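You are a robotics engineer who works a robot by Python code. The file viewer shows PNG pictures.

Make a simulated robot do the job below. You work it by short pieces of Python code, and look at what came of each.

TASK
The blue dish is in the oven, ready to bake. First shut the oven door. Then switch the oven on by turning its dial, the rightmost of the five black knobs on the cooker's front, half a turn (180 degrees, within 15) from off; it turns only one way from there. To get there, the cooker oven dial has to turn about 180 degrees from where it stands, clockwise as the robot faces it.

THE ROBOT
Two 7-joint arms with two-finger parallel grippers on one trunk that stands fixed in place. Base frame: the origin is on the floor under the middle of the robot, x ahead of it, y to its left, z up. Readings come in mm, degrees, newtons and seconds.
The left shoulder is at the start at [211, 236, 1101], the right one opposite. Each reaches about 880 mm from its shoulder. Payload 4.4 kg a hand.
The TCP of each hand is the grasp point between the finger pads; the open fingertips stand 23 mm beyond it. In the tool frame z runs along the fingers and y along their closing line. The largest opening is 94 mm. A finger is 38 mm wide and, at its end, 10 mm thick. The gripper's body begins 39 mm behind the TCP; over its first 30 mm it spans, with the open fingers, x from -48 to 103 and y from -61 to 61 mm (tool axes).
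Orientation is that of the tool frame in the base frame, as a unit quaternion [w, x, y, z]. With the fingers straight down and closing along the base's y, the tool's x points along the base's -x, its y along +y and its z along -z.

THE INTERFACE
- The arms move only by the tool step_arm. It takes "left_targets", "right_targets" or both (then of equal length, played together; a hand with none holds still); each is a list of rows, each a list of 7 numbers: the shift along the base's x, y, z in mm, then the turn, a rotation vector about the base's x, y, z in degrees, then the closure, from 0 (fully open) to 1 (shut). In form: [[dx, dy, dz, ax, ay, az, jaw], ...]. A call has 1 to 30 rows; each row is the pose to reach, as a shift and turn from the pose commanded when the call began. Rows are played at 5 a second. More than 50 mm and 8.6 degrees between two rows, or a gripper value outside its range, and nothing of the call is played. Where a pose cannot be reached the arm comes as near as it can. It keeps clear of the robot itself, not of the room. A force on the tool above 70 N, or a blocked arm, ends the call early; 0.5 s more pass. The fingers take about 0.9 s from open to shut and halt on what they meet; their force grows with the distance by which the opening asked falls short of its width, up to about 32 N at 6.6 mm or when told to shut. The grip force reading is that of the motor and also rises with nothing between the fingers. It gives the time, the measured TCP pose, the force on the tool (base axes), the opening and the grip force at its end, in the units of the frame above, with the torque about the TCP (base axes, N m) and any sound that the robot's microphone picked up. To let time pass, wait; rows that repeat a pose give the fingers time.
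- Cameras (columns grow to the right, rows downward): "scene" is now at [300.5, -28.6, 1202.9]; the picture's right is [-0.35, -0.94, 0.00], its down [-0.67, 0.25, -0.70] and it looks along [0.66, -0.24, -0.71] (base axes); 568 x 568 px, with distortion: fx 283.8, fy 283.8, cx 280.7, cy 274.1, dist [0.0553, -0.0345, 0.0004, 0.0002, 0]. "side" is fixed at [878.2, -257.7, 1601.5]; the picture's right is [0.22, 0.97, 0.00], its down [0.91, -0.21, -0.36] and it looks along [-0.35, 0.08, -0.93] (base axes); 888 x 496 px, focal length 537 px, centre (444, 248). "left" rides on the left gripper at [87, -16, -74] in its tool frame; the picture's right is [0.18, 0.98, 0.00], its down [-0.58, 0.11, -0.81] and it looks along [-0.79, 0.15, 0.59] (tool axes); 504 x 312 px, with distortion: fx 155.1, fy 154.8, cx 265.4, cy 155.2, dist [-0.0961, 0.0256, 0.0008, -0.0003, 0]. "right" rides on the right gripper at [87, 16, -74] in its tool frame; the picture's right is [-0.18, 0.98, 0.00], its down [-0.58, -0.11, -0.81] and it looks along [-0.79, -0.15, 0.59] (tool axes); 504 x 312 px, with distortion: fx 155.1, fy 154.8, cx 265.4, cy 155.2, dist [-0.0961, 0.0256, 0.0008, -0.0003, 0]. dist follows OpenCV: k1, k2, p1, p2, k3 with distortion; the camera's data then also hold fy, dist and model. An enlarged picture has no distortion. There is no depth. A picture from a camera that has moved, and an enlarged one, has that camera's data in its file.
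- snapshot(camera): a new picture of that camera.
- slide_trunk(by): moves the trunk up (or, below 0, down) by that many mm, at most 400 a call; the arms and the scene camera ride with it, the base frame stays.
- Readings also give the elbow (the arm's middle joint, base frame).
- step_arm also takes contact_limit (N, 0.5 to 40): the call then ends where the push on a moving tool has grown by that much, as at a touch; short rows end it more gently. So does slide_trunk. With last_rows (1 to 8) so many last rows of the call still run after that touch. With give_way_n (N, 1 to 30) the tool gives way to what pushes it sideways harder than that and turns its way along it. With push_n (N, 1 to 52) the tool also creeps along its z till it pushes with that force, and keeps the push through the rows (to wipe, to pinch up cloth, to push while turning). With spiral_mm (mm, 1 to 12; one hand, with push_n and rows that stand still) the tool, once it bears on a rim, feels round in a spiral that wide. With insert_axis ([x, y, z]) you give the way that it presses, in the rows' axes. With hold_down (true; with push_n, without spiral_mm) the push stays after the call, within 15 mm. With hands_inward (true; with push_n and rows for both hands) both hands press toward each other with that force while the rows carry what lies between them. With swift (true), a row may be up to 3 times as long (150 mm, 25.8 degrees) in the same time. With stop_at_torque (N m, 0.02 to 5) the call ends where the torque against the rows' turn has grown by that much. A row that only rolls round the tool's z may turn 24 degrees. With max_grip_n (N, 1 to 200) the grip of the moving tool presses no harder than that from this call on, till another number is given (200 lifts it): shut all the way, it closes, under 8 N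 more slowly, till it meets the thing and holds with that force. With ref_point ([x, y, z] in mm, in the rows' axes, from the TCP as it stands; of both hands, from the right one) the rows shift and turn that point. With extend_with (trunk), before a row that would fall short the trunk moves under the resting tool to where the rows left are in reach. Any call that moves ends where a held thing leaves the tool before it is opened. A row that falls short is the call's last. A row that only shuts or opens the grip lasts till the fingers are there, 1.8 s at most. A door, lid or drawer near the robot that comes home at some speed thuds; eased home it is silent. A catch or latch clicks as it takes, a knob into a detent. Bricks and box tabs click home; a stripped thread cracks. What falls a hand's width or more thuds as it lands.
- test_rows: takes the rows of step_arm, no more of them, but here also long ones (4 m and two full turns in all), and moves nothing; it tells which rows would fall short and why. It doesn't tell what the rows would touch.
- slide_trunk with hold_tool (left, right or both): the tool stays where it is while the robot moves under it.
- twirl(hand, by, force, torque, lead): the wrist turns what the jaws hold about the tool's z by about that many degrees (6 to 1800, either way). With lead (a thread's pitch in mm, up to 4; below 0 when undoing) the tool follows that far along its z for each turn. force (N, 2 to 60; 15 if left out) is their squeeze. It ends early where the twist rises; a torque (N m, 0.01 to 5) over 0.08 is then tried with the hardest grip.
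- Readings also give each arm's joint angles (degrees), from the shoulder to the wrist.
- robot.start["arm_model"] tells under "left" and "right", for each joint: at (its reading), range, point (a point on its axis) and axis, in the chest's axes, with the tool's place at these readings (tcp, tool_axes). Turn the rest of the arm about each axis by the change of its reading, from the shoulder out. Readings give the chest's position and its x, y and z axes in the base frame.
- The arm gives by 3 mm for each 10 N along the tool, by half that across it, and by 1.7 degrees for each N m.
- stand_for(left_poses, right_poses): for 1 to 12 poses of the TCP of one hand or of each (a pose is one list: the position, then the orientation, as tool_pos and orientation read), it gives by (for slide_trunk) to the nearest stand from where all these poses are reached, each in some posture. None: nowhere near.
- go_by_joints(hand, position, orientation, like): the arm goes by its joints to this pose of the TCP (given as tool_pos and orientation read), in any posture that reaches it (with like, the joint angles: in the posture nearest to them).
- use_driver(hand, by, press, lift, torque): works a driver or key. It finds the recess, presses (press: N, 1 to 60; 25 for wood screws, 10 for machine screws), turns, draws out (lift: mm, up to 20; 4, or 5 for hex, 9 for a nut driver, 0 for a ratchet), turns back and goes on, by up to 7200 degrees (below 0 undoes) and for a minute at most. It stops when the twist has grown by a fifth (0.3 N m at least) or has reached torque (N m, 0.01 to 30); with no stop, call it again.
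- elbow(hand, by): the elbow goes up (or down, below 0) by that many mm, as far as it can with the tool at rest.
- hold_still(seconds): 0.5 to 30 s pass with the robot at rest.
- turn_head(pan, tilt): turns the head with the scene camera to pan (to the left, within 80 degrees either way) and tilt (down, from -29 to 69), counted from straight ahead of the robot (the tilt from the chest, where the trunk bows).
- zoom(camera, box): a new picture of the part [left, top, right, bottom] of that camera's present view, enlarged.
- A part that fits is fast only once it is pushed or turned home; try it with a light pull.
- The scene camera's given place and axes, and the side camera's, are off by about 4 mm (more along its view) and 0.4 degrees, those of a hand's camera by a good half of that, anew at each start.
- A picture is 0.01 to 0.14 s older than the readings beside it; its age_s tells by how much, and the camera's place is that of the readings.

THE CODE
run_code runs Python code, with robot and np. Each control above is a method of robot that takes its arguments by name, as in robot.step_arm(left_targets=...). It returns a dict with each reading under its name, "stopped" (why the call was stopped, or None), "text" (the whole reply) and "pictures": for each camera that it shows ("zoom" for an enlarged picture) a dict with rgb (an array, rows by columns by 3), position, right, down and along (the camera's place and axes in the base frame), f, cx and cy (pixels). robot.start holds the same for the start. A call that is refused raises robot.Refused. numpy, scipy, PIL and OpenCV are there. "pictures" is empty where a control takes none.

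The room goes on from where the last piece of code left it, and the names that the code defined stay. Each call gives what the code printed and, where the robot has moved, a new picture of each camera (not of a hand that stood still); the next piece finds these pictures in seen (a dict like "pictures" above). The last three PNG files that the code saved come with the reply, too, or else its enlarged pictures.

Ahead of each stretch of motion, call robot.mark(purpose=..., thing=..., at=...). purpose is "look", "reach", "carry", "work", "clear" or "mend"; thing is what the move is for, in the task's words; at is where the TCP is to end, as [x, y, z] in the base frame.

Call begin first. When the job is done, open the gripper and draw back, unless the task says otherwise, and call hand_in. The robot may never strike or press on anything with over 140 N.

Request:
begin()

```text
The code runs in /workdir/runs/start0.
t: 0.0
left_tool_pos: [457.7, 35.7, 1064.5]
left_orientation: [-0.001, 0.0, 1.0, 0.001]
left_ft_force: [-0.5, 1.2, -0.2]
left_ft_torque: [-0.04, 0.0, 0.01]
left_gripper_width: 94.0
left_gripper_force: 0.1
left_joint angles: [109.6, 42.9, -44.7, 133.7, -73.7, 112.0, -63.1]
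left_elbow: [572.8, 331.5, 1088.7]
right_tool_pos: [481.4, -430.8, 1073.6]
right_orientation: [-0.001, 0.001, 1.0, 0.0]
right_ft_force: [-0.3, -0.9, 0.2]
right_ft_torque: [0.01, 0.0, 0.0]
right_gripper_width: 93.9
right_gripper_force: 0.2
right_joint angles: [60.5, 143.7, -36.6, 128.6, 130.0, -66.8, 16.9]
right_elbow: [163.6, -501.0, 1352.8]
trunk travel left (down, up): [-105.0, 283.0]
chest position: [161.2, 0.3, 1097.0]
chest axes: [[0.8622, 0.0, -0.5065], [0.0, 1.0, 0.0], [0.5065, 0.0, 0.8622]]
head pan, tilt: [-20.5, 45.6]
at 0 s; pictures: scene, right, left, side
```

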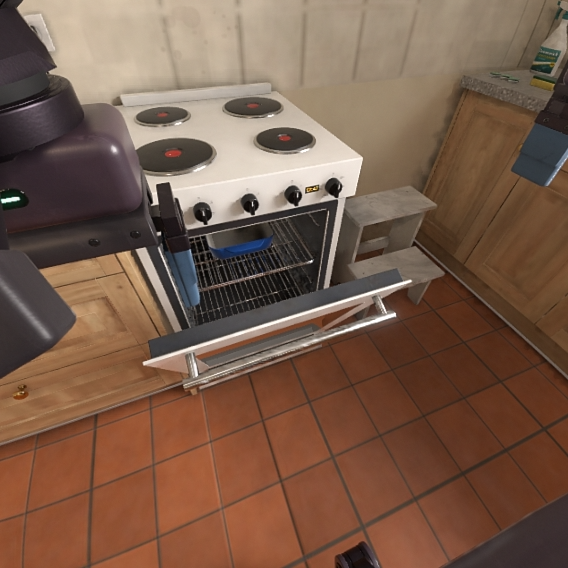

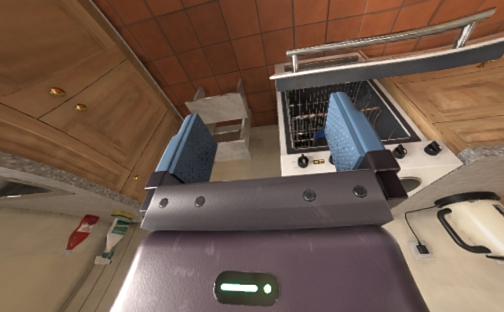

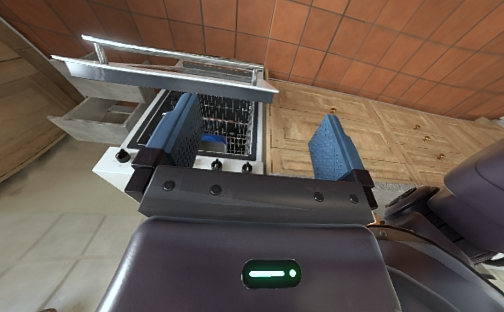

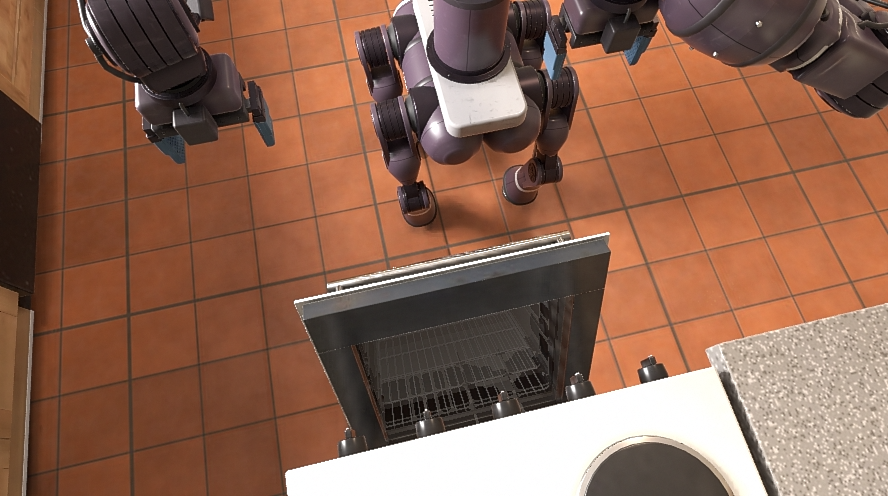

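```python
import json, cv2
from PIL import Image
S=robot.start
print(S.keys())
print(S['arm_model'])
for k,p in S['pictures'].items():
    print(k,{a:b for a,b in p.items() if a!='rgb'})
z1=robot.zoom(camera='scene',box=[120,130,420,430])
z2=robot.zoom(camera='scene',box=[270,140,370,240])
z3=robot.zoom(camera='side',box=[270,200,720,496])
for z in (z1,z2,z3):
    print(z['text'], z['pictures']['zoom']['rgb'].shape, {a:b for a,b in z['pictures']['zoom'].items() if a!='rgb'})
```

```text
dict_keys(['stopped', 'text', 't', 'left_tool_pos', 'left_orientation', 'left_ft_force', 'left_ft_torque', 'left_gripper_width', 'left_gripper_force', 'left_joint angles', 'left_elbow', 'right_tool_pos', 'right_orientation', 'right_ft_force', 'right_ft_torque', 'right_gripper_width', 'right_gripper_force', 'right_joint angles', 'right_elbow', 'trunk travel left (down, up)', 'chest position', 'chest axes', 'head pan, tilt', 'pictures', 'arm_model'])
{'left': {'at': [109.6, 42.9, -44.66, 133.67, -73.72, 111.98, -63.13], 'range': [[-66.0, 170.0], [-23.0, 147.0], [-147.0, 147.0], [2.0, 144.0], [-164.0, 164.0], [-115.0, 115.0], [-172.0, 172.0]], 'point': [[20.0, 170.8, 0.0], [40.6, 236.2, 27.9], [135.9, 272.7, 74.7], [359.9, 331.5, 201.5], [319.5, 229.2, 235.3], [190.0, 34.8, 261.2], [217.9, 34.8, 213.8]], 'axis': [[0.0, -0.9553, -0.2955], [-0.3355, -0.2784, 0.9], [-0.8488, -0.3251, -0.417], [0.5265, -0.4471, -0.7231], [0.5509, 0.8272, -0.1104], [0.7692, -0.4519, 0.4519], [-0.5065, 0.0, 0.8622]], 'slides': [False, False, False, False, False, False, False], 'tcp': [272.1, 34.8, 121.5], 'tool_axes': [[-0.8622, -0.0001, -0.5065], [-0.0001, 1.0, -0.0001], [0.5065, 0.0, -0.8622]]}, 'right': {'at': [60.53, 143.7, -36.63, 128.65, 130.02, -66.77, 16.91], 'range': [[-66.0, 170.0], [-23.0, 147.0], [-147.0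, 147.0], [2.0, 144.0], [-164.0, 164.0], [-115.0, 115.0], [-172.0, 172.0]], 'point': [[20.0, -170.8, 0.0], [39.0, -241.5, 10.6], [-19.2, -318.0, 68.7], [-129.2, -503.0, 221.6], [-20.0, -494.3, 256.7], [205.1, -431.4, 281.2], [232.9, -431.5, 233.8]], 'axis': [[0.0, -0.9553, 0.2955], [-0.492, -0.2573, -0.8317], [-0.518, -0.6813, 0.5172], [-0.268, 0.7035, 0.6582], [0.9579, 0.2674, 0.1042], [0.251, -0.9567, 0.1477], [0.5057, -0.0005, -0.8627]], 'slides': [False, False, False, False, False, False, False], 'tcp': [287.1, -431.5, 141.5], 'tool_axes': [[-0.8627, -0.0004, -0.5057], [-0.0001, 1.0, -0.0006], [0.5057, -0.0005, -0.8627]]}}
scene {'position': array([ 300.5,  -28.6, 1202.9]), 'right': array([-0.3497, -0.9369,  0.    ]), 'down': array([-0.669 ,  0.2497, -0.7   ]), 'along': array([ 0.6558, -0.2448, -0.7141]), 'f': 283.8, 'cx': 280.7, 'cy': 274.1, 'fy': 283.8, 'dist': array([ 0.0553, -0.0345,  0.0004,  0.0002,  0.    ]), 'model': 'radial', 'age_s': 0.04}
right {'position': array([ 393.9, -413.6, 1147.8]), 'right': array([0.1847, 0.9828, 0.    ]), 'down': array([ 0.5819, -0.1094,  0.8058]), 'along': array([ 0.792 , -0.1489, -0.5921]), 'f': 155.1, 'cx': 265.4, 'cy': 155.2, 'fy': 154.8, 'dist': array([-0.0961,  0.0256,  0.0008, -0.0003,  0.    ]), 'model': 'radial', 'age_s': 0.041}
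left {'position': array([ 371.9,   18. , 1138.4]), 'right': array([-1.833e-01,  9.831e-01, -6.000e-04]), 'down': array([0.5814, 0.109 , 0.8063]), 'along': array([ 0.7927,  0.1474, -0.5915]), 'f': 155.1, 'cx': 265.4, 'cy': 155.2, 'fy': 154.8, 'dist': array([-0.0961,  0.0256,  0.0008, -0.0003,  0.    ]), 'model': 'radial', 'age_s': 0.054}
side {'position': array([ 878.2, -257.7, 1601.5]), 'right': array([0.2248, 0.9744, 0.    ]), 'down': array([ 0.9086, -0.2096, -0.3613]), 'along': array([-0.3521,  0.0812, -0.9324]), 'f': 537.1, 'cx': 444.0, 'cy': 248.0, 'age_s': 0.041}
1.92 times; it has an f, cx and cy of its own (568, 568, 3) {'position': array([ 300.5,  -28.6, 1202.9]), 'right': array([-0.3497, -0.9369,  0.    ]), 'down': array([-0.669 ,  0.2497, -0.7   ]), 'along': array([ 0.6558, -0.2448, -0.7141]), 'f': 544.1, 'cx': 303.9, 'cy': 273.1, 'age_s': 0.04}
5.71 times; it has an f, cx and cy of its own (568, 568, 3) {'position': array([ 300.5,  -28.6, 1202.9]), 'right': array([-0.3497, -0.9369,  0.    ]), 'down': array([-0.669 ,  0.2497, -0.7   ]), 'along': array([ 0.6558, -0.2448, -0.7141]), 'f': 1620.7, 'cx': 61.0, 'cy': 760.0, 'age_s': 0.04}
1.68 times; it has an f, cx and cy of its own (496, 888, 3) {'position': array([ 878.2, -257.7, 1601.5]), 'right': array([0.2248, 0.9744, 0.    ]), 'down': array([ 0.9086, -0.2096, -0.3613]), 'along': array([-0.3521,  0.0812, -0.9324]), 'f': 900.0, 'cx': 358.5, 'cy': 80.4, 'age_s': 0.041}
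at 0 s; pictures: 002_zoom.png, 003_zoom.png, 004_zoom.png
```

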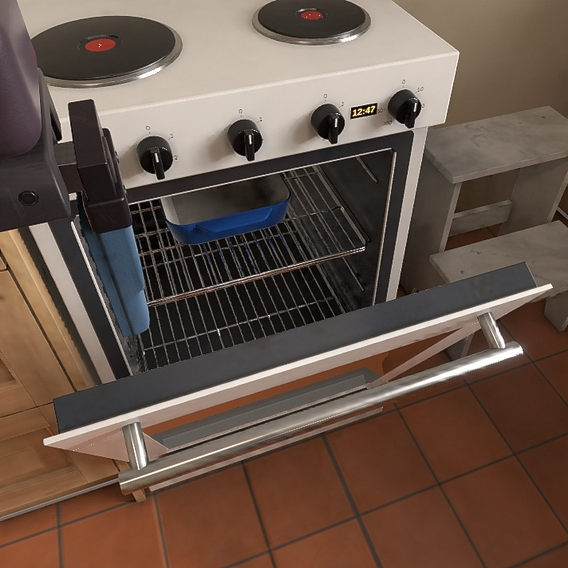

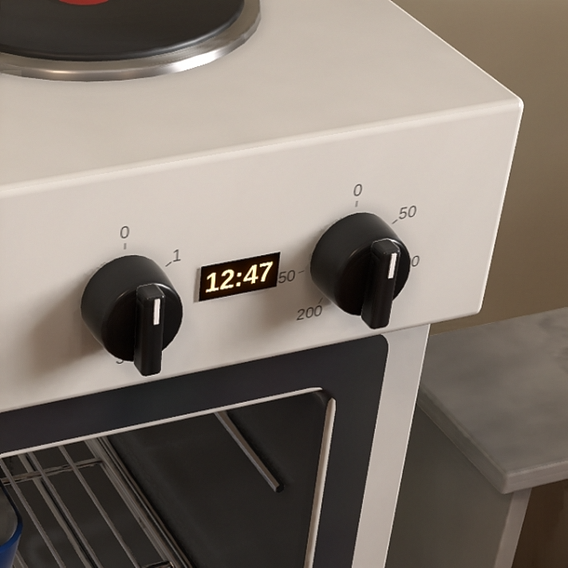

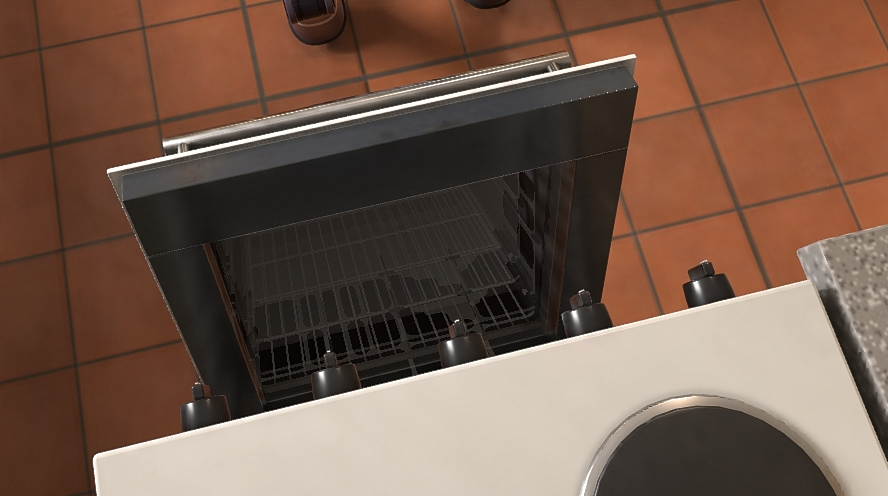

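```python
from scipy.spatial.transform import Rotation as Rot
np.set_printoptions(precision=1,suppress=True)
def ray(p,u,v):
    if 'dist' in p and p.get('dist') is not None:
        K=np.array([[p['f'],0,p['cx']],[0,p.get('fy',p['f']),p['cy']],[0,0,1.]])
        x,y=cv2.undistortPointsIter(np.array([[[u,v]]],float),K,np.array(p['dist'],float),None,None,(3,100,1e-9))[0,0]
    else:
        x=(u-p['cx'])/p['f']; y=(v-p['cy'])/p['f']
    d=x*np.array(p['right'])+y*np.array(p['down'])+np.array(p['along'])
    return np.array(p['position'],float),d/np.linalg.norm(d)
def tri(*rs):
    A=np.zeros((3,3));b=np.zeros(3)
    for o,d in rs:
        M=np.eye(3)-np.outer(d,d);A+=M;b+=M@o
    X=np.linalg.solve(A,b)
    return X,[round(float(np.linalg.norm(np.cross(X-o,d))),1) for o,d in rs]
def proj(p,X):
    X=np.array(X,float)-p['position']
    c=np.array([X@p['right'],X@p['down'],X@p['along']])
    x,y=c[0]/c[2],c[1]/c[2]
    if p.get('dist') is not None:
        k1,k2,p1,p2,k3=p['dist'];r=x*x+y*y
        s=1+k1*r+k2*r*r+k3*r**3
        x,y=x*s+2*p1*x*y+p2*(r+2*x*x),y*s+p1*(r+2*y*y)+2*p2*x*y
    return np.array([p['cx']+p['f']*x,p['cy']+p.get('fy',p['f'])*y])
def onplane(r,ax,val):
    o,d=r;return o+d*(val-o[ax])/d[ax]
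Z1,Z2,Z3=[z['pictures']['zoom'] for z in (z1,z2,z3)]
for n,a,b in [('door outer corner right',ray(Z1,552,286),ray(Z3,107,170)),
 ('door outer corner left',ray(Z1,44,442),ray(Z3,636,55)),
 ('door inner corner right',ray(Z1,526,262),ray(Z3,123,202)),
 ('door inner corner left',ray(Z1,54,399),ray(Z3,638,86)),
 ('handle right',ray(Z1,521,351),ray(Z3,163,146)),
 ('handle left',ray(Z1,121,484),ray(Z3,569,59)),
 ('top right corner',ray(Z2,522,101),ray(Z3,95,457)),
 ('dial tip top',ray(Z2,390,246),ray(Z3,198,385)),
 ('knob4 tip top',ray(Z2,154,291),ray(Z3,330,353)),
 ('knob3 tip top',ray(Z1,249,132),ray(Z3,457,322)),
 ('knob2 tip top',ray(Z1,156,150),ray(Z3,584,292)),
 ]:
    print(n,*tri(a,b))
z4=robot.zoom(camera='side',box=[310,410,410,470])
z5=robot.zoom(camera='scene',box=[130,290,280,440])
z6=robot.zoom(camera='right',box=[255,10,504,190])
for z in (z4,z5,z6):
    print(z['text'], z['pictures']['zoom']['rgb'].shape, {a:b for a,b in z['pictures']['zoom'].items() if a in ('f','cx','cy')})
```

```text
door outer corner right [ 595.5 -441.3  753.1] [2.5, 2.5]
door outer corner left [595.  102.2 754.9] [3.8, 3.8]
door inner corner right [ 632.4 -429.4  761.3] [1.6, 1.6]
door inner corner left [630.4  89.2 764.1] [3.9, 3.9]
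handle right [ 562.5 -394.2  694.4] [1.6, 1.6]
handle left [563.8  53.8 696. ] [3.5, 3.5]
top right corner [ 855.2 -441.   915.3] [1.7, 1.7]
dial tip top [ 821.4 -367.3  881. ] [2.3, 2.3]
knob4 tip top [ 821.2 -264.3  881.2] [2.7, 2.7]
knob3 tip top [ 820.8 -161.9  881.3] [3.8, 3.8]
knob2 tip top [820.7 -58.8 881.3] [3.4, 3.4]
8.27 times; it has an f, cx and cy of its own (496, 888, 3) {'f': 4440.2, 'cx': 1138.4, 'cy': -1339.2}
3.83 times; it has an f, cx and cy of its own (568, 568, 3) {'f': 1088.3, 'cx': 570.6, 'cy': -59.4}
1.58 times; it has an f, cx and cy of its own (313, 504, 3) {'f': 245.5, 'cx': 57.7, 'cy': 253.7}
at 0 s; pictures: 005_zoom.png, 006_zoom.png, 007_zoom.png
```

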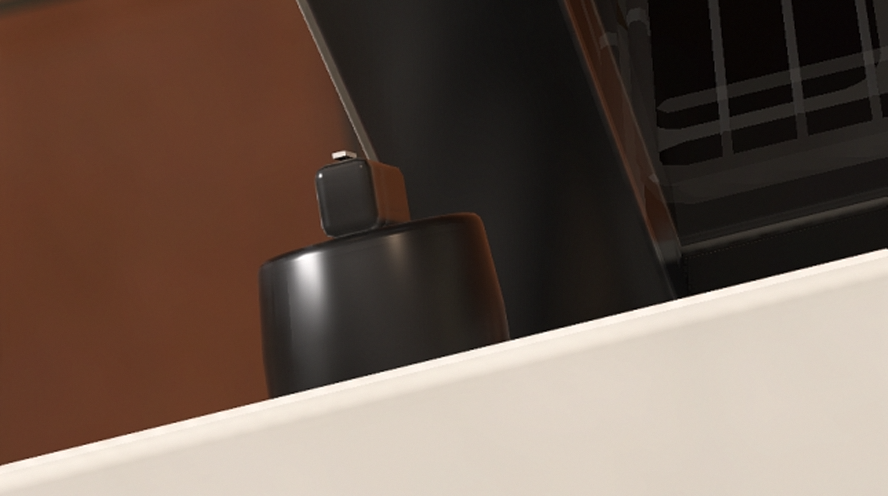

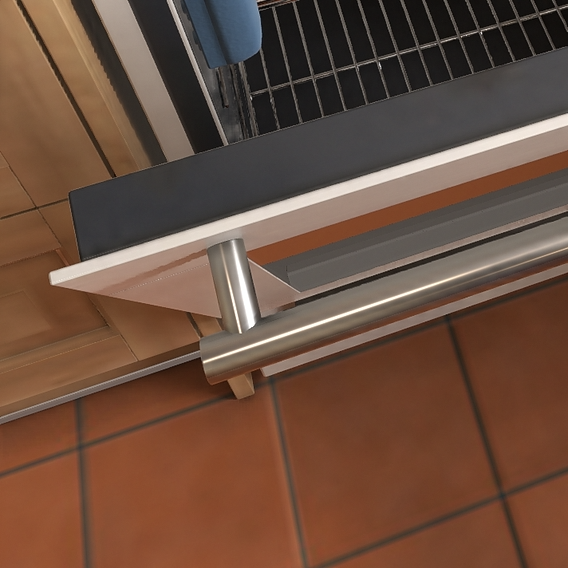

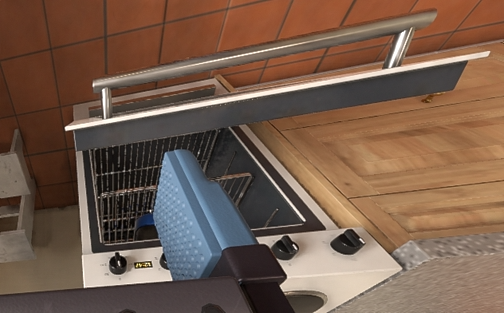

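```python
Z4,Z5,Z6=[z['pictures']['zoom'] for z in (z4,z5,z6)]
print('panel bottom',onplane(ray(Z2,481,314),0,855),onplane(ray(Z2,522,101),0,855))
for uv in [(123,202),(148,256),(197,378)]: print(onplane(ray(Z3,*uv),1,-429.4+1.6),onplane(ray(Z3,*uv),1,-429.4-1.6))
for uv in [(638,86),(628,148),(603,298)]: print(onplane(ray(Z3,*uv),1,89+3.9),onplane(ray(Z3,*uv),1,89-3.9))
print('white mark top',*tri(ray(Z2,394,254),ray(Z4,343,155)))
print('body front',onplane(ray(Z2,430,325),1,-441),onplane(ray(Z1,397,296),1,-441))
print('handle R',*tri(ray(Z1,521,351),ray(Z3,163,146),ray(Z6,93,86)))
print('handle L',*tri(ray(Z1,121,484),ray(Z3,569,59),ray(Z6,435,16)))
print('corner R',*tri(ray(Z1,552,286),ray(Z3,107,170),ray(Z6,65,127)))
print('corner L',*tri(ray(Z1,44,442),ray(Z3,636,55),ray(Z6,490,53)))
for uv in [(394,254),(391,279),(391,247),(379,328),(381,248),(401,246)]:print(uv,onplane(ray(Z2,*uv),0,821))
for uv in [(357,204),(396,221),(301,272),(321,301),(357,190)]:print(uv,onplane(ray(Z2,*uv),0,855))
for uv in [(316,170),(368,160),(325,235),(378,226)]:print(uv,onplane(ray(Z4,*uv),2,882))
for uv in [(260,268),(484,215),(268,396),(510,340)]:print(uv,onplane(ray(Z4,*uv),2,864))
z7=robot.zoom(camera='left',box=[40,10,300,190])
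z8=robot.zoom(camera='right',box=[275,140,335,180])
z9=robot.zoom(camera='scene',box=[160,190,360,350])
for z in (z7,z8,z9):
    print(z['text'], z['pictures']['zoom']['rgb'].shape, {a:b for a,b in z['pictures']['zoom'].items() if a in ('f','cx','cy')})
```

```text
panel bottom [ 855.  -440.3  817. ] [ 855.  -438.8  915.4]
[ 635.7 -427.8  775.6] [ 631.1 -431.   760.1]
[ 672.  -427.8  692.1] [ 668.1 -431.   675. ]
[ 782.2 -427.8  503.5] [ 780.4 -431.   482.9]
[624.6  92.9 744.8] [630.3  85.1 763.9]
[665.7  92.9 659.8] [670.4  85.1 680.7]
[793.5  92.9 390.5] [795.4  85.1 417.5]
white mark top [ 819.7 -368.4  878.1] [2.0, 2.0]
body front [ 894.  -441.   789.6] [ 893.9 -441.   425.8]
handle R [ 561.5 -391.   696.9] [0.4, 4.3, 4.1]
handle L [561.5  54.3 703.5] [1.8, 7.3, 5.8]
corner R [ 593.6 -440.5  751.3] [3.6, 3.2, 4.1]
corner L [593.9 102.2 758.5] [2.8, 5.4, 2.9]
(394, 254) [ 821.  -366.9  877.6]
(391, 279) [ 821.  -367.3  866.4]
(391, 247) [ 821.  -364.9  881. ]
(379, 328) [ 821.  -365.3  844.2]
(381, 248) [ 821.  -360.3  881.4]
(401, 246) [ 821.  -369.6  880.6]
(357, 204) [ 855.  -367.2  883. ]
(396, 221) [ 855.  -387.4  871.8]
(301, 272) [ 855.  -344.4  856.4]
(321, 301) [ 855.  -355.9  840.4]
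(357, 190) [ 855.  -366.3  889.3]
(316, 170) [ 820.3 -374.   882. ]
(368, 160) [ 820.7 -365.9  882. ]
(325, 235) [ 829.9 -374.1  882. ]
(378, 226) [ 830.5 -366.   882. ]
(260, 268) [ 831.2 -387.7  864. ]
(484, 215) [ 831.4 -352.3  864. ]
(268, 396) [ 850.  -389.4  864. ]
(510, 340) [ 850.4 -351.5  864. ]
1.59 times; it has an f, cx and cy of its own (313, 504, 3) {'f': 245.9, 'cx': 415.8, 'cy': 253.2}
7.63 times; it has an f, cx and cy of its own (313, 504, 3) {'f': 1183.1, 'cx': -56.1, 'cy': 119.0}
2.86 times; it has an f, cx and cy of its own (568, 568, 3) {'f': 811.4, 'cx': 342.1, 'cy': 295.5}
at 0 s; pictures: 008_zoom.png, 009_zoom.png, 010_zoom.png
```

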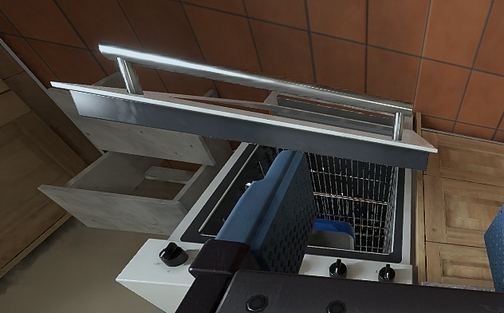

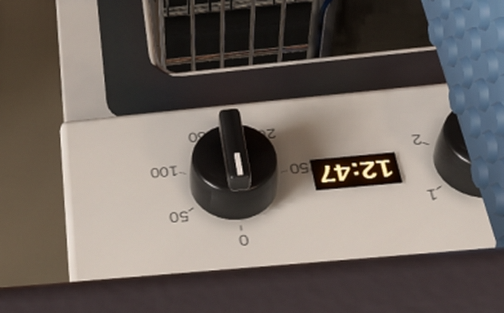

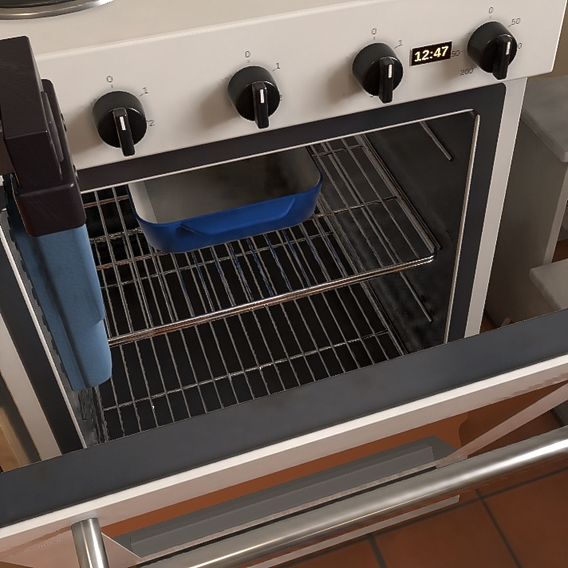

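```python
Z7,Z8,Z9=[z['pictures']['zoom'] for z in (z7,z8,z9)]
print('cavity edge',onplane(ray(Z9,478,112),0,894),onplane(ray(Z9,446,340),0,894))
print('rack front',onplane(ray(Z9,438,258),1,-390))
print('mark top',*tri(ray(Z2,394,254),ray(Z4,343,155),ray(Z8,239.5,175)))
print('mark bottom',*tri(ray(Z2,391,279),ray(Z8,237,153)))
print('tick0',*tri(ray(Z2,357,204),ray(Z8,241,228)))
print('tick250',*tri(ray(Z2,301,272),ray(Z8,285,170)))
print('panel corner',*tri(ray(Z2,481,314),ray(Z8,62,124)))
print('handle R',*tri(ray(Z1,521,351),ray(Z3,163,146),ray(Z6,93,86),ray(Z7,100,48)))
print('handle L',*tri(ray(Z1,121,484),ray(Z3,569,59),ray(Z6,435,16),ray(Z7,413,108)))
def q2R(q): return Rot.from_quat([q[1],q[2],q[3],q[0]])
def R2q(R):
    x,y,z,w=R.as_quat();return [float(w),float(x),float(y),float(z)]
def fwd(roll,pitch=0):
    # fingers along +x, pitched down by pitch; roll 0 = camera up, + = clockwise seen by the robot
    R0=Rot.from_matrix(np.array([[0,0,1],[0,-1,0],[1,0,0]]).T)
    return Rot.from_euler('y',pitch,degrees=True)*Rot.from_euler('x',roll,degrees=True)*R0
M=S['arm_model']['right']
Cp=np.array(S['chest position']);CA=np.array(S['chest axes']).T
def fk(q,M=M):
    R=np.eye(3);t=np.zeros(3);pts=[]
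    for i in range(7):
        a=np.array(M['axis'][i]);p=np.array(M['point'][i])
        pts.append(Cp+CA@(R@p+t))
        Ri=Rot.from_rotvec(a/np.linalg.norm(a)*np.radians(q[i]-M['at'][i])).as_matrix()
        t=R@(p-Ri@p)+t;R=R@Ri
    return Cp+CA@(R@np.array(M['tcp'])+t),CA@R@np.array(M['tool_axes']).T,np.array(pts)
print(fk(S['right_joint angles']))
lo,hi=np.array(M['range']).T
def ik(q,P,Rt,it=30):
    q=np.array(q,float)
    for _ in range(it):
        p,R,_p=fk(q)
        e=np.r_[(P-p)/300,(Rt*Rot.from_matrix(R).inv()).as_rotvec()]
        if np.linalg.norm(e)<1e-4:break
        J=np.zeros((6,7))
        for i in range(7):
            d=q.copy();d[i]+=0.01
            p2,R2,_p=fk(d)
            J[:,i]=np.r_[(p2-p)/300,Rot.from_matrix(R2@R.T).as_rotvec()]/0.01
        q=q+J.T@np.linalg.solve(J@J.T+1e-7*np.eye(6),e)
    return q
from scipy.spatial.transform import Slerp
def track(q,P1,R1,n=12):
    p,R,_=fk(q);sl=Slerp([0,1],Rot.concatenate([Rot.from_matrix(R),R1]))
    for s in np.linspace(0,1,n+1)[1:]:
        q=ik(q,p+(np.array(P1)-p)*s,sl(s))
    return q
P0=np.array(S['right_tool_pos']);R0=q2R(S['right_orientation'])
for roll in (-90,90):
    q=track(S['right_joint angles'],[562,-300,696],fwd(roll,5));print(roll,q,fk(q)[2][3])
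    q=track(q,[803,-300,769],fwd(roll,25));print(roll,q,fk(q)[2][3])
    q=track(q,[820,-367,862],fwd(roll,0));print(roll,q,fk(q)[2][3])
```

```text
cavity edge [ 894.  -391.9  762.2] [ 894.  -391.4  425.3]
rack front [ 935.9 -390.   531.7]
mark top [ 819.6 -368.7  876.8] [2.4, 1.9, 1.2]
mark bottom [ 821.2 -367.9  864.8] [1.2, 1.2]
tick0 [ 856.  -368.2  881. ] [1.2, 1.2]
tick250 [ 855.  -345.   854.4] [1.6, 1.6]
panel corner [ 857.5 -442.7  813.7] [1.3, 1.3]
handle R [ 560.2 -391.7  701.7] [3.5, 4.7, 4.7, 5.6]
handle L [560.   52.  704.1] [3.8, 7.0, 6.4, 6.2]
(array([ 480.6, -431.4, 1073.8]), array([[-1., -0., -0.],
       [-0.,  1., -0.],
       [ 0., -0., -1.]]), array([[ 178.4, -170.5, 1086.9],
       [ 200.2, -241.2, 1086.4],
       [ 179.5, -317.7, 1166. ],
       [ 162.1, -502.7, 1353.5],
       [ 274.1, -494. , 1328.6],
       [ 480.6, -431.2, 1235.7],
       [ 480.6, -431.4, 1180.8]]))
-90 [-87.4 156.5  45.6 109.  141.4  99.1  59.6] [ 457.7 -457.4 1014. ]
-90 [-64.3 155.8  49.5  88.3 170.   45.3  53.8] [ 493.4 -427.6 1116.1]
-90 [-65.6 146.9  52.6  87.9 147.2  59.8  64.6] [ 461.4 -474.  1127.1]
90 [ -72.9  174.1   21.2  109.7  -18.4 -110.    80. ] [ 519.3 -348.3 1032.7]
90 [-50.3 171.6  20.2  89.   -8.8 -48.8  81.8] [ 528.8 -329.4 1158.9]
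90 [-48.8 163.   18.9  88.7 -20.7 -69.5  85.5] [ 509.4 -380.4 1175.4]
at 0 s; pictures: none, as the robot has not moved
```

```python
from scipy.optimize import least_squares
def ikb(q0,P,Rt,w=0.0005,M=M,ref=None):
    ref=np.array(q0,float) if ref is None else ref
    def f(q):
        p,R,_=fk(q,M)
        return np.r_[(np.array(P)-p)/300,(Rt*Rot.from_matrix(R).inv()).as_rotvec(),w*np.radians(q-ref)]
    r=least_squares(f,np.clip(q0,lo+3.1,hi-3.1),bounds=(lo+3,hi-3),max_nfev=60)
    return r.x,np.linalg.norm(r.fun[:6])
def rows_for(P0,R0,poses):
    out=[];
    for P,R,j in poses:
        out.append([*map(float,np.array(P)-P0),*map(float,(R*R0.inv()).as_rotvec(degrees=True)),float(j)])
    return out
for P,R in [([562,-300,698],fwd(-90,10)),([562,-300,698],fwd(90,10)),([562,-300,698],fwd(-90,30)),([562,-300,698],fwd(90,30)),([570,-330,760],fwd(180,45)),([810,-368,860],fwd(180,0)),([810,-368,860],fwd(-90,0)),([810,-368,860],fwd(90,0))]:
    r=robot.test_rows(right_targets=rows_for(P0,R0,[(P,R,0)]))
    print(P,r['text'],'\n')
```

```text
[562, -300, 698] right hand would fall short: row 1 (row 1: joint 1, 2 at its end (1 is at the shoulder); short by 59.0 mm and 16.0 degrees; another posture of the arm reaches the last pose; with extend_with the robot looks for a place from which the rows are in reach) 

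[562, -300, 698] right hand would fall short: row 1 (row 1: joint 2, 4 at its end (1 is at the shoulder); short by 292.0 mm and 83.0 degrees; another posture of the arm reaches the last pose; with extend_with the robot looks for a place from which the rows are in reach) 

[562, -300, 698] every row is in reach 

[562, -300, 698] right hand would fall short: row 1 (row 1: joint 1, 2 at its end (1 is at the shoulder); short by 38.0 mm and 10.0 degrees; another posture of the arm reaches the last pose; with extend_with the robot looks for a place from which the rows are in reach) 

[570, -330, 760] every row is in reach 

[810, -368, 860] every row is in reach 

[810, -368, 860] every row is in reach 

[810, -368, 860] every row is in reach
at 0 s; pictures: scene, side
```

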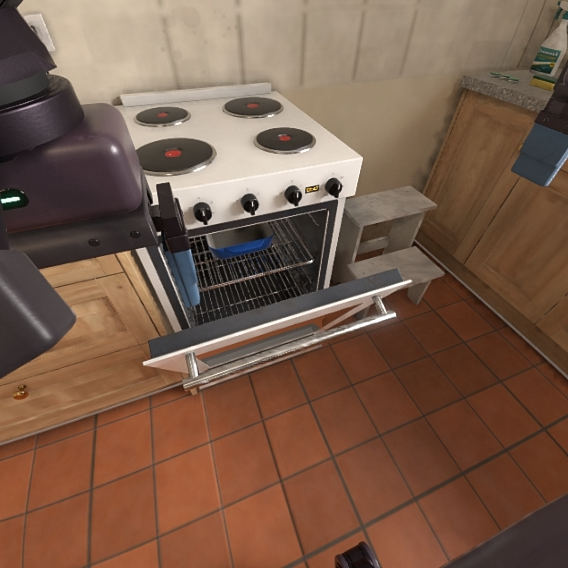

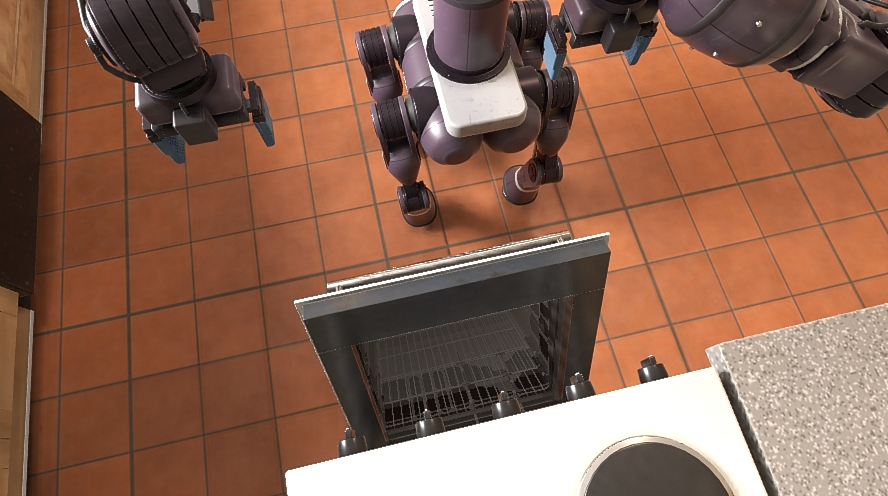

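```python
rng=np.random.default_rng(0)
for name,P,R in [('handle -90',[562,-300,698],fwd(-90,15)),('handle 90',[562,-300,698],fwd(90,15)),('dial up',[815,-368,860],fwd(0,0)),('dial left',[815,-368,860],fwd(-90,0)),('start',P0,R0)]:
    print(name);sol=[]
    for k in range(16):
        q,e=ikb(rng.uniform(lo,hi),P,R)
        if e<2e-3: sol.append(np.r_[q,fk(q)[2][3]])
    for s in sorted(sol,key=lambda s:s[-1]):print('  ',s)
```

```text
handle -90
   [   9.3   -6.7   16.7  120.  -146.1   27.1 -126.    71.4 -206.9  728.1]
   [   7.1    2.6    9.7  119.9 -161.    22.4 -104.1   60.4 -264.6  730.3]
   [   7.1    2.6    9.7  119.9 -161.    22.4 -104.1   60.4 -264.6  730.3]
   [  15.5  -20.    29.5  120.4 -134.6   37.1 -148.5  105.6 -125.4  736.8]
   [  15.5  -20.    29.5  120.4 -134.6   37.1 -148.5  105.6 -125.4  736.8]
   [   6.    20.2   -2.2  119.9  161.    22.4  -53.1   66.  -370.8  751. ]
   [   6.6   27.4   -7.1  119.9  -31.   -25.8  144.3   78.  -411.7  765.4]
   [  20.9   60.5  -38.4  120.7  -49.5  -52.4 -169.   205.3 -551.9  869.6]
   [  41.3   71.8  -66.3  121.4  -48.3  -67.3 -154.2  298.4 -569.4  930.5]
   [  50.4   73.6  -77.8  121.6  -47.4  -72.  -149.7  329.7 -566.3  949. ]
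   [  62.5   74.2  -93.1  121.7  134.2   77.7   35.8  368.6 -556.5  970.6]
   [  68.5   73.8 -100.6  121.6  -44.8  -80.4 -141.4  387.5 -549.4  980.4]
handle 90
   [   7.8   -0.7   12.1  120.    24.9  -23.8 -112.5   63.2 -244.5  728.8]
   [  10.9  -11.1   20.5  120.1 -141.2   30.1   45.5   80.3 -179.6  729.3]
   [   7.1    2.6    9.7  119.9 -161.    22.4   75.9   60.5 -264.8  730.3]
   [   6.3    9.1    5.2  119.9    5.1  -20.9  -85.3   58.6 -305.   735.6]
   [  15.5  -20.    29.5  120.4 -134.6   37.2   31.5  105.7 -125.4  736.8]
   [   6.    20.2   -2.2  119.9  161.    22.4  126.9   66.  -371.   751.1]
   [   7.3   32.3  -10.5  119.9  -36.8  -28.7  -26.2   89.  -437.5  776.7]
   [  41.1   71.8  -66.1  121.4  -48.4  -67.2   25.7  297.8 -569.5  930.3]
   [  49.6   73.6  -76.9  121.6  -47.5  -71.6   29.9  327.3 -566.7  947.8]
   [  88.    68.4 -125.8  121.1  -39.7  -90.2   49.4  454.5 -509.6 1012.3]
dial up
   [  44.2   22.1   15.4   96.9 -161.    23.6   -1.9  324.3 -354.1  749.7]
   [  57.    -1.8   43.9   97.6   39.   -39.2  127.6  369.8 -197.8  754. ]
   [  62.5   -6.6   52.9   97.8   39.7  -44.2  118.6  388.4 -161.9  770.9]
   [  71.   -11.5   65.7   98.1 -140.9   50.7  -72.1  415.2 -122.   801.6]
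   [  46.4   58.4  -22.4   97.   146.    30.9   91.5  343.  -522.3  881.8]
   [  71.5   76.6  -66.4   98.1  140.2   47.6  125.5  401.9 -550.6 1015.2]
   [  74.4   77.2  -70.5   98.2  140.3   48.8  127.4  406.9 -549.4 1024.2]
   [  78.7   78.   -76.6   98.2  -39.6  -50.4  -50.   414.2 -547.1 1037. ]
   [  80.2   78.1  -78.7   98.2  -39.5  -51.   -49.1  416.7 -546.1 1041.3]
   [  85.8   78.5  -86.5   98.3  140.8   53.1  134.1  425.9 -541.8 1056.6]
   [  98.2   77.9 -103.7   98.2  -38.   -57.6  -39.1  446.7 -528.2 1088.5]
dial left
   [  49.2    9.    29.2   97.2   33.7  -30.5   58.   342.  -271.9  739.6]
   [  49.3    8.8   29.4   97.2   33.9  -30.7   57.5  342.5 -270.3  739.7]
   [  47.3   13.1   24.6   97.1 -149.8   27.9 -113.5  334.8 -298.4  740. ]
   [  51.4    5.4   33.7   97.3   36.1  -33.2   50.8  349.8 -247.4  741.7]
   [  44.2   22.1   15.3   96.9 -161.    23.6  -91.9  324.3 -354.1  749.7]
   [  57.1   -1.9   44.2   97.6   39.   -39.4   37.3  370.3 -196.6  754.4]
   [  60.5   -5.1   49.8   97.7   39.6  -42.5   31.5  381.9 -173.5  764.5]
   [  42.1   36.6    1.6   96.7   -6.5  -21.7  129.5  320.3 -433.4  786.1]
   [  43.    48.4  -10.3   96.8  155.3   25.3  -19.4  328.3 -487.   832.1]
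   [  44.    52.1  -14.5   96.9  -28.8  -27.1  168.9  332.8 -501.3  849.4]
   [ 101.6  -12.9  108.7   98.2 -149.2   68.6  169.   501.7  -64.9  935.3]
   [ 101.6  -12.9  108.7   98.2 -149.2   68.6  169.   501.7  -64.9  935.3]
   [  69.    75.9  -62.7   98.   140.2   46.5   33.7  397.4 -551.3 1006.6]
   [  70.3   76.3  -64.6   98.   140.2   47.1   34.6  399.8 -550.9 1011. ]
   [ 102.9   77.1 -110.4   98.1  -37.4  -59.3 -126.3  455.2 -521.  1100.5]
start
   [ 121.6    4.3   77.9  130.6 -105.6 -112.  -111.5  569.8 -124.7 1098. ]
   [   7.2   90.7   50.8  126.   106.7 -112.    41.5  223.4 -617.6 1098.3]
   [ 126.7    3.4   82.1  130.7   73.1  106.6   70.2  565.  -111.7 1127.8]
   [  -7.3   93.8   61.1  125.5  -72.2  106.5 -140.4  208.7 -616.6 1128.7]
   [  -9.9   94.2   63.1  125.4  108.  -105.7   39.3  206.6 -616.2 1133.5]
   [ -34.3   96.2   82.2  125.   109.1  -99.    37.   191.9 -610.8 1171.7]
   [ 131.9  125.1  -86.5  130.7  -70.    96.1 -145.5  182.1 -599.7 1189. ]
   [ 122.3  125.5  -78.5  130.6  -68.5   93.6 -146.5  178.1 -595.8 1203.2]
   [ 116.1  125.9  -73.2  130.5  112.6  -91.8   32.8  175.5 -592.7 1213. ]
   [  89.1  130.2  -52.1  129.8  -61.9   83.  -151.5  165.1 -570.4 1263.8]
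   [  66.7  139.3  -38.7  128.8  126.2  -71.3   21.   161.1 -525.5 1329.1]
   [  59.7  144.   -36.2  128.5  -49.5   66.4 -163.3  163.6 -500.6 1355.8]
   [  59.7  144.   -36.2  128.5  130.5  -66.4   16.7  163.6 -500.6 1355.8]
at 0 s; pictures: none, as the robot has not moved
```

```python
n1=np.cross(ray(Z3,123,202)[1],ray(Z4,371,158)[1]);n2=np.cross(ray(Z3,638,86)[1],ray(Z3,603,298)[1])
d=np.cross(n1,n2);d/=np.linalg.norm(d);print(d*100,np.degrees(np.arctan(d[0]/d[2])))
def smooth(n):
    s=np.linspace(0,1,n+1)[1:];return 0.5-0.5*np.cos(np.pi*s)
def bez(pts,s):
    pts=[np.array(p,float) for p in pts]
    while len(pts)>1: pts=[a+(b-a)*s for a,b in zip(pts[:-1],pts[1:])]
    return pts[0]
def chk(rows):
    a=np.array([[0]*7]+rows,float)
    dp=np.linalg.norm(np.diff(a[:,:3],axis=0),axis=1).max()
    R=Rot.from_rotvec(a[:,3:6],degrees=True)
    return round(dp,1),round(float(np.degrees((R[1:]*R[:-1].inv()).magnitude()).max()),1)
H=np.array([561.5,-310,697.])
for pitch in (5,10,15,20,25):
    R1=fwd(-90,pitch);a=R1.apply([0,0,1]);Pp=H-55*a
    sl=Slerp([0,1],Rot.concatenate([R0,R1]))
    poses=[(bez([P0,Pp-50*a+[0,0,30],Pp],s),sl(s),0.35*s) for s in smooth(24)]
    rows=rows_for(P0,R0,poses)
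    print(pitch,chk(rows),robot.test_rows(right_targets=rows)['text'])
q0=np.array(S['right_joint angles'])
R1=fwd(-90,6);Pp=H-60*R1.apply([0,0,1])
for like in ([30,66,-52,128,131,62,20],[6.6,40,-15,128,140,35,-20]):
    q1,e=ikb(like,Pp,R1);print(q1,e)
    for s in np.linspace(0,1,11):
        p,R,pts=fk(q0+(q1-q0)*s);print('  ',p,R[:,2]*10,pts[3])
```

```text
[ 43.3  -0.2 -90.1] -25.66625341344563
5 (np.float64(31.4), 7.6) right hand would fall short: row 16, 17, 18, 19, 20, 21, 22, 23, 24 (row 16: joint 1, 2 at its end (1 is at the shoulder); short by 6.0 mm and 3.0 degrees; another posture of the arm reaches the last pose; with extend_with the robot looks for a place from which the rows are in reach)
10 (np.float64(30.8), 7.5) right hand would fall short: row 10, 17, 18, 19, 20, 21, 22, 23, 24 (row 10: joint 2, 4 at its end (1 is at the shoulder); short by 20.0 mm and 5.0 degrees; another posture of the arm reaches the last pose; with extend_with the robot looks for a place from which the rows are in reach)
15 (np.float64(30.2), 7.3) right hand would fall short: row 10, 18, 19, 20, 21, 22, 23, 24 (row 10: joint 2, 4 at its end (1 is at the shoulder); short by 20.0 mm and 5.0 degrees; another posture of the arm reaches the last pose; with extend_with the robot looks for a place from which the rows are in reach)
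20 (np.float64(29.6), 7.1) right hand would fall short: row 10, 11, 12, 13, 14, 15, 16, 17, 18 (row 10: joint 2, 4 at its end (1 is at the shoulder); short by 29.0 mm and 7.0 degrees; another posture of the arm reaches the last pose; with extend_with the robot looks for a place from which the rows are in reach)
25 (np.float64(29.1), 7.0) right hand would fall short: row 10, 11, 12, 13, 14, 15, 16 (row 10: joint 4 at its end (1 is at the shoulder); short by 24.0 mm and 5.0 degrees; another posture of the arm reaches the last pose; with extend_with the robot looks for a place from which the rows are in reach)
[ 22.7  68.3 -54.3 122.9 112.2  67.6  28. ] 1.942109471858986e-07
   [ 480.6 -431.4 1073.8] [ -0.  -0. -10.] [ 162.1 -502.7 1353.5]
   [ 518.6 -417.3 1022.6] [ 1.2  1.5 -9.8] [ 196.5 -530.8 1325.6]
   [ 548.8 -399.5  973.8] [ 2.3  3.  -9.3] [ 226.2 -555.3 1290.6]
   [ 571.1 -380.2  928.3] [ 3.5  4.2 -8.4] [ 250.1 -575.6 1249.5]
   [ 585.5 -361.6  886.6] [ 4.7  5.1 -7.2] [ 267.4 -591.4 1203.6]
   [ 592.3 -345.1  848.7] [ 5.9  5.5 -5.9] [ 277.5 -602.3 1154.3]
   [ 591.2 -331.9  814.1] [ 7.   5.5 -4.6] [ 279.9 -608.  1102.9]
   [ 581.9 -322.4  782.5] [ 8.1  4.8 -3.3] [ 274.6 -608.2 1051.1]
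   [ 564.2 -316.3  753.4] [ 9.   3.6 -2.3] [ 262.  -602.7 1000.4]
   [ 537.6 -312.7  726.9] [ 9.7  2.  -1.5] [ 242.6 -591.5  952.1]
   [ 501.8 -310.   703.3] [ 9.9  0.  -1. ] [ 217.2 -574.4  907.8]
[ -1.6  35.3 -13.3 121.7 105.2  27.6  10.1] 3.6492205702073257e-06
   [ 480.6 -431.4 1073.8] [ -0.  -0. -10.] [ 162.1 -502.7 1353.5]
   [ 517.9 -402.5 1014.3] [ 0.5  1.6 -9.9] [ 212.3 -540.1 1313.5]
   [ 543.  -367.5  958.1] [ 1.   3.4 -9.3] [ 250.6 -570.6 1259.2]
   [ 558.  -330.7  908.6] [ 1.6  5.2 -8.4] [ 274.1 -592.9 1194.3]
   [ 565.9 -296.7  867.8] [ 2.5  6.7 -7. ] [ 280.9 -606.1 1123.1]
   [ 569.3 -269.8  835.1] [ 3.7  7.6 -5.4] [ 270.5 -608.9 1050.4]
   [ 569.4 -253.7  808.3] [ 5.1  7.7 -3.7] [ 244.  -600.7  981. ]
   [ 565.7 -250.5  784.2] [ 6.8  7.  -2.3] [ 203.6 -581.1  919.1]
   [ 555.7 -260.4  759.5] [ 8.4  5.3 -1.3] [ 152.9 -549.8  868.3]
   [ 535.7 -281.6  732.6] [ 9.5  2.9 -0.9] [  96.2 -507.6  831.2]
   [ 501.8 -310.   703.3] [ 9.9 -0.  -1. ] [  38.4 -455.2  809.2]
at 0 s; pictures: scene, side
```

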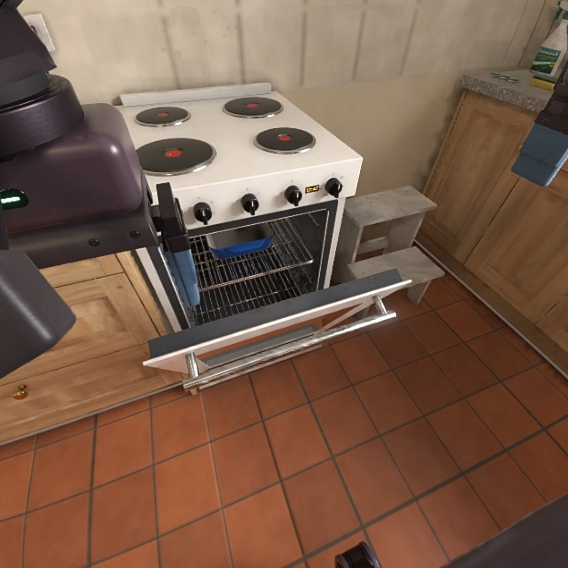

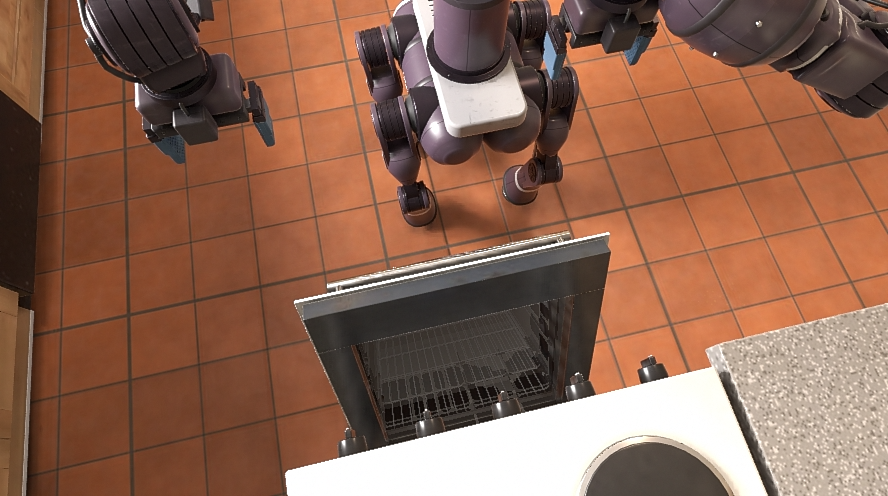

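```python
def jpath(q0,q1,n,xcap=None):
    out=[]
    for s in smooth(n):
        p,R,_=fk(q0+(q1-q0)*s)
        out.append((p,Rot.from_matrix(R),s))
    return out
for pitch in (6,15,25):
  R1=fwd(-90,pitch);Pp=H-50*R1.apply([0,0,1])
  for like in ([30,66,-52,128,131,62,20],[6.6,40,-15,128,140,35,-20],[62,74,-93,121,134,77,35]):
    q1,e=ikb(like,Pp,R1)
    poses=[]
    for p,R,s in jpath(q0,q1,24):
        lin=P0+(Pp-P0)*s
        p=p.copy();p[0]=lin[0]+(p[0]-lin[0])*(1-s**2)
        poses.append((p,R,0.35*s))
    rows=rows_for(P0,R0,poses)
    print(pitch,q1,chk(rows),robot.test_rows(right_targets=rows)['text'][:170])
```

```text
6 [ 23.8  68.  -53.9 122.  113.2  66.8  27.9] (np.float64(29.4), 8.2) right hand would fall short: row 12 (row 12: the arm can't take that pose from this posture; short by 13.0 mm and 4.0 degrees; another posture of the arm reaches the last
6 [ -0.5  33.7 -12.1 120.8 106.9  25.9   7.8] (np.float64(35.2), 9.6) every row is in reach
6 [ 52.4  74.1 -90.4 122.5 119.1  85.3  37.1] (np.float64(27.9), 8.0) every row is in reach
15 [ 24.5  71.4 -52.6 127.  126.3  64.1  21.6] (np.float64(28.2), 8.1) every row is in reach
15 [  0.   37.2 -11.9 125.8 135.4  30.5 -16.1] (np.float64(34.0), 9.6) every row is in reach
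15 [ 58.3  77.5 -94.7 127.6 129.3  81.7  35.7] (np.float64(26.8), 8.0) every row is in reach
25 [ 28.   75.7 -52.9 131.6 142.3  63.   15.6] (np.float64(26.8), 8.0) every row is in reach
25 [  4.4  50.  -17.6 130.4 151.7  44.3 -18.9] (np.float64(31.5), 9.1) every row is in reach
25 [ 62.   81.2 -94.6 132.1 141.4  75.4  32.3] (np.float64(25.4), 7.9) every row is in reach
at 0 s; pictures: scene, side
```

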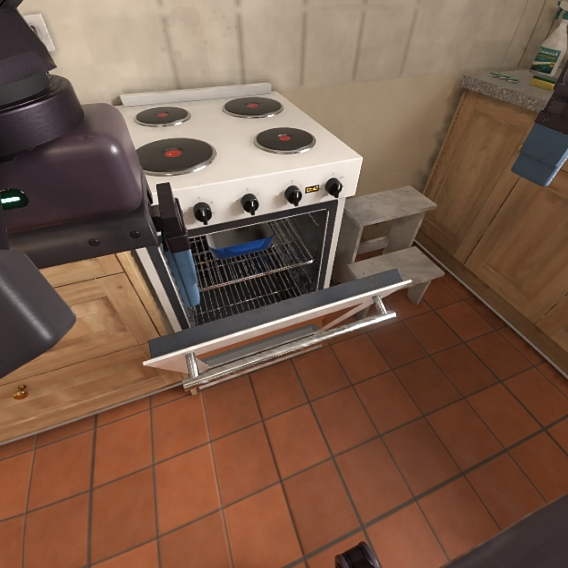

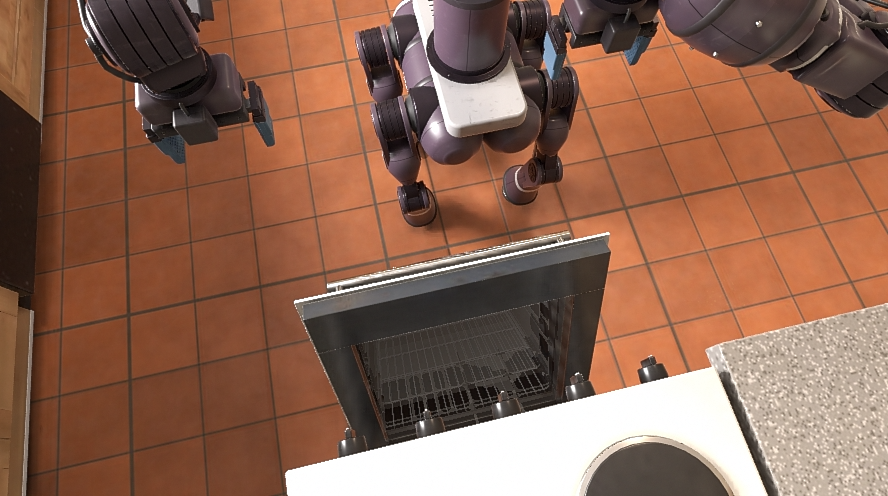

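```python
pitch0=6
R1=fwd(-90,pitch0);Pp=H-55*R1.apply([0,0,1])
q1,e=ikb([62,74,-93,121,134,77,35],Pp,R1)
hand=np.array([[x,y,23] for x in(-19,19) for y in(-57,-30,30,57)]+[[x,y,z] for x in(-48,110) for y in (-61,0,61) for z in (-39,-80)],float)
poses=[]
for p,R,s in jpath(q0,q1,24):
    lin=P0+(Pp-P0)*s
    p=p.copy();p[0]=lin[0]+(p[0]-lin[0])*(1-s**2)
    poses.append((p,R,0.38*s))
    W=p+R.apply(hand)
    print(p, round(np.linalg.norm(W[:,[0,2]]-[594,753],axis=1).min()),round(np.linalg.norm(W[:,[0,2]]-[561,697],axis=1).min()),round(W[:,0].max()))
rows=rows_for(P0,R0,poses)
print(chk(rows),robot.test_rows(right_targets=rows)['text'])
more=poses+[(H,R1,.4),([680,-310,745],fwd(-90,18),1),([802,-310,772],fwd(-90,31),1),([745,-315,806],fwd(-90,31),.5),([750,-368,860],fwd(-180,0),.5),([815,-368,860],fwd(-180,0),.5)]
print(robot.test_rows(right_targets=rows_for(P0,R0,more))['text'])
```

```text
[ 482.3 -431.2 1071.6] 310 356 530
[ 487.4 -430.6 1065.1] 301 348 535
[ 495.5 -429.4 1054.5] 287 335 542
[ 506.4 -427.4 1040.1] 268 317 552
[ 519.1 -424.4 1022.5] 246 296 563
[ 533.  -420.2 1002.1] 220 269 575
[ 546.8 -415.   979.6] 192 239 587
[ 559.3 -408.7  955.4] 161 209 596
[ 569.2 -401.5  930.2] 129 179 605
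[ 575.5 -393.8  904.3] 99 149 613
[ 577.4 -385.6  878.4] 70 121 617
[ 575.  -377.3  852.8] 46 93 616
[ 568.5 -368.9  828.1] 25 67 610
[ 559.  -360.6  804.9] 18 44 600
[ 547.8 -352.4  783.6] 24 26 588
[ 536.4 -344.5  764.7] 41 14 575
[ 526.1 -337.1  748.4] 42 19 564
[ 517.9 -330.3  734.9] 46 23 554
[ 512.  -324.3  724.1] 52 29 546
[ 508.6 -319.3  715.9] 56 35 541
[ 507.  -315.3  709.9] 57 39 538
[ 506.6 -312.3  705.8] 58 42 536
[ 506.7 -310.6  703.5] 58 43 536
[ 506.8 -310.   702.8] 59 43 536
(np.float64(28.0), 8.0) every row is in reach
right hand would fall short: row 27, 28, 29 (row 27: joint 5 at its end (1 is at the shoulder); short by 58.0 mm and 7.0 degrees; another posture of the arm reaches the last pose; with extend_with the robot looks for a place from which the rows are in reach)
at 0 s; pictures: scene, side
```

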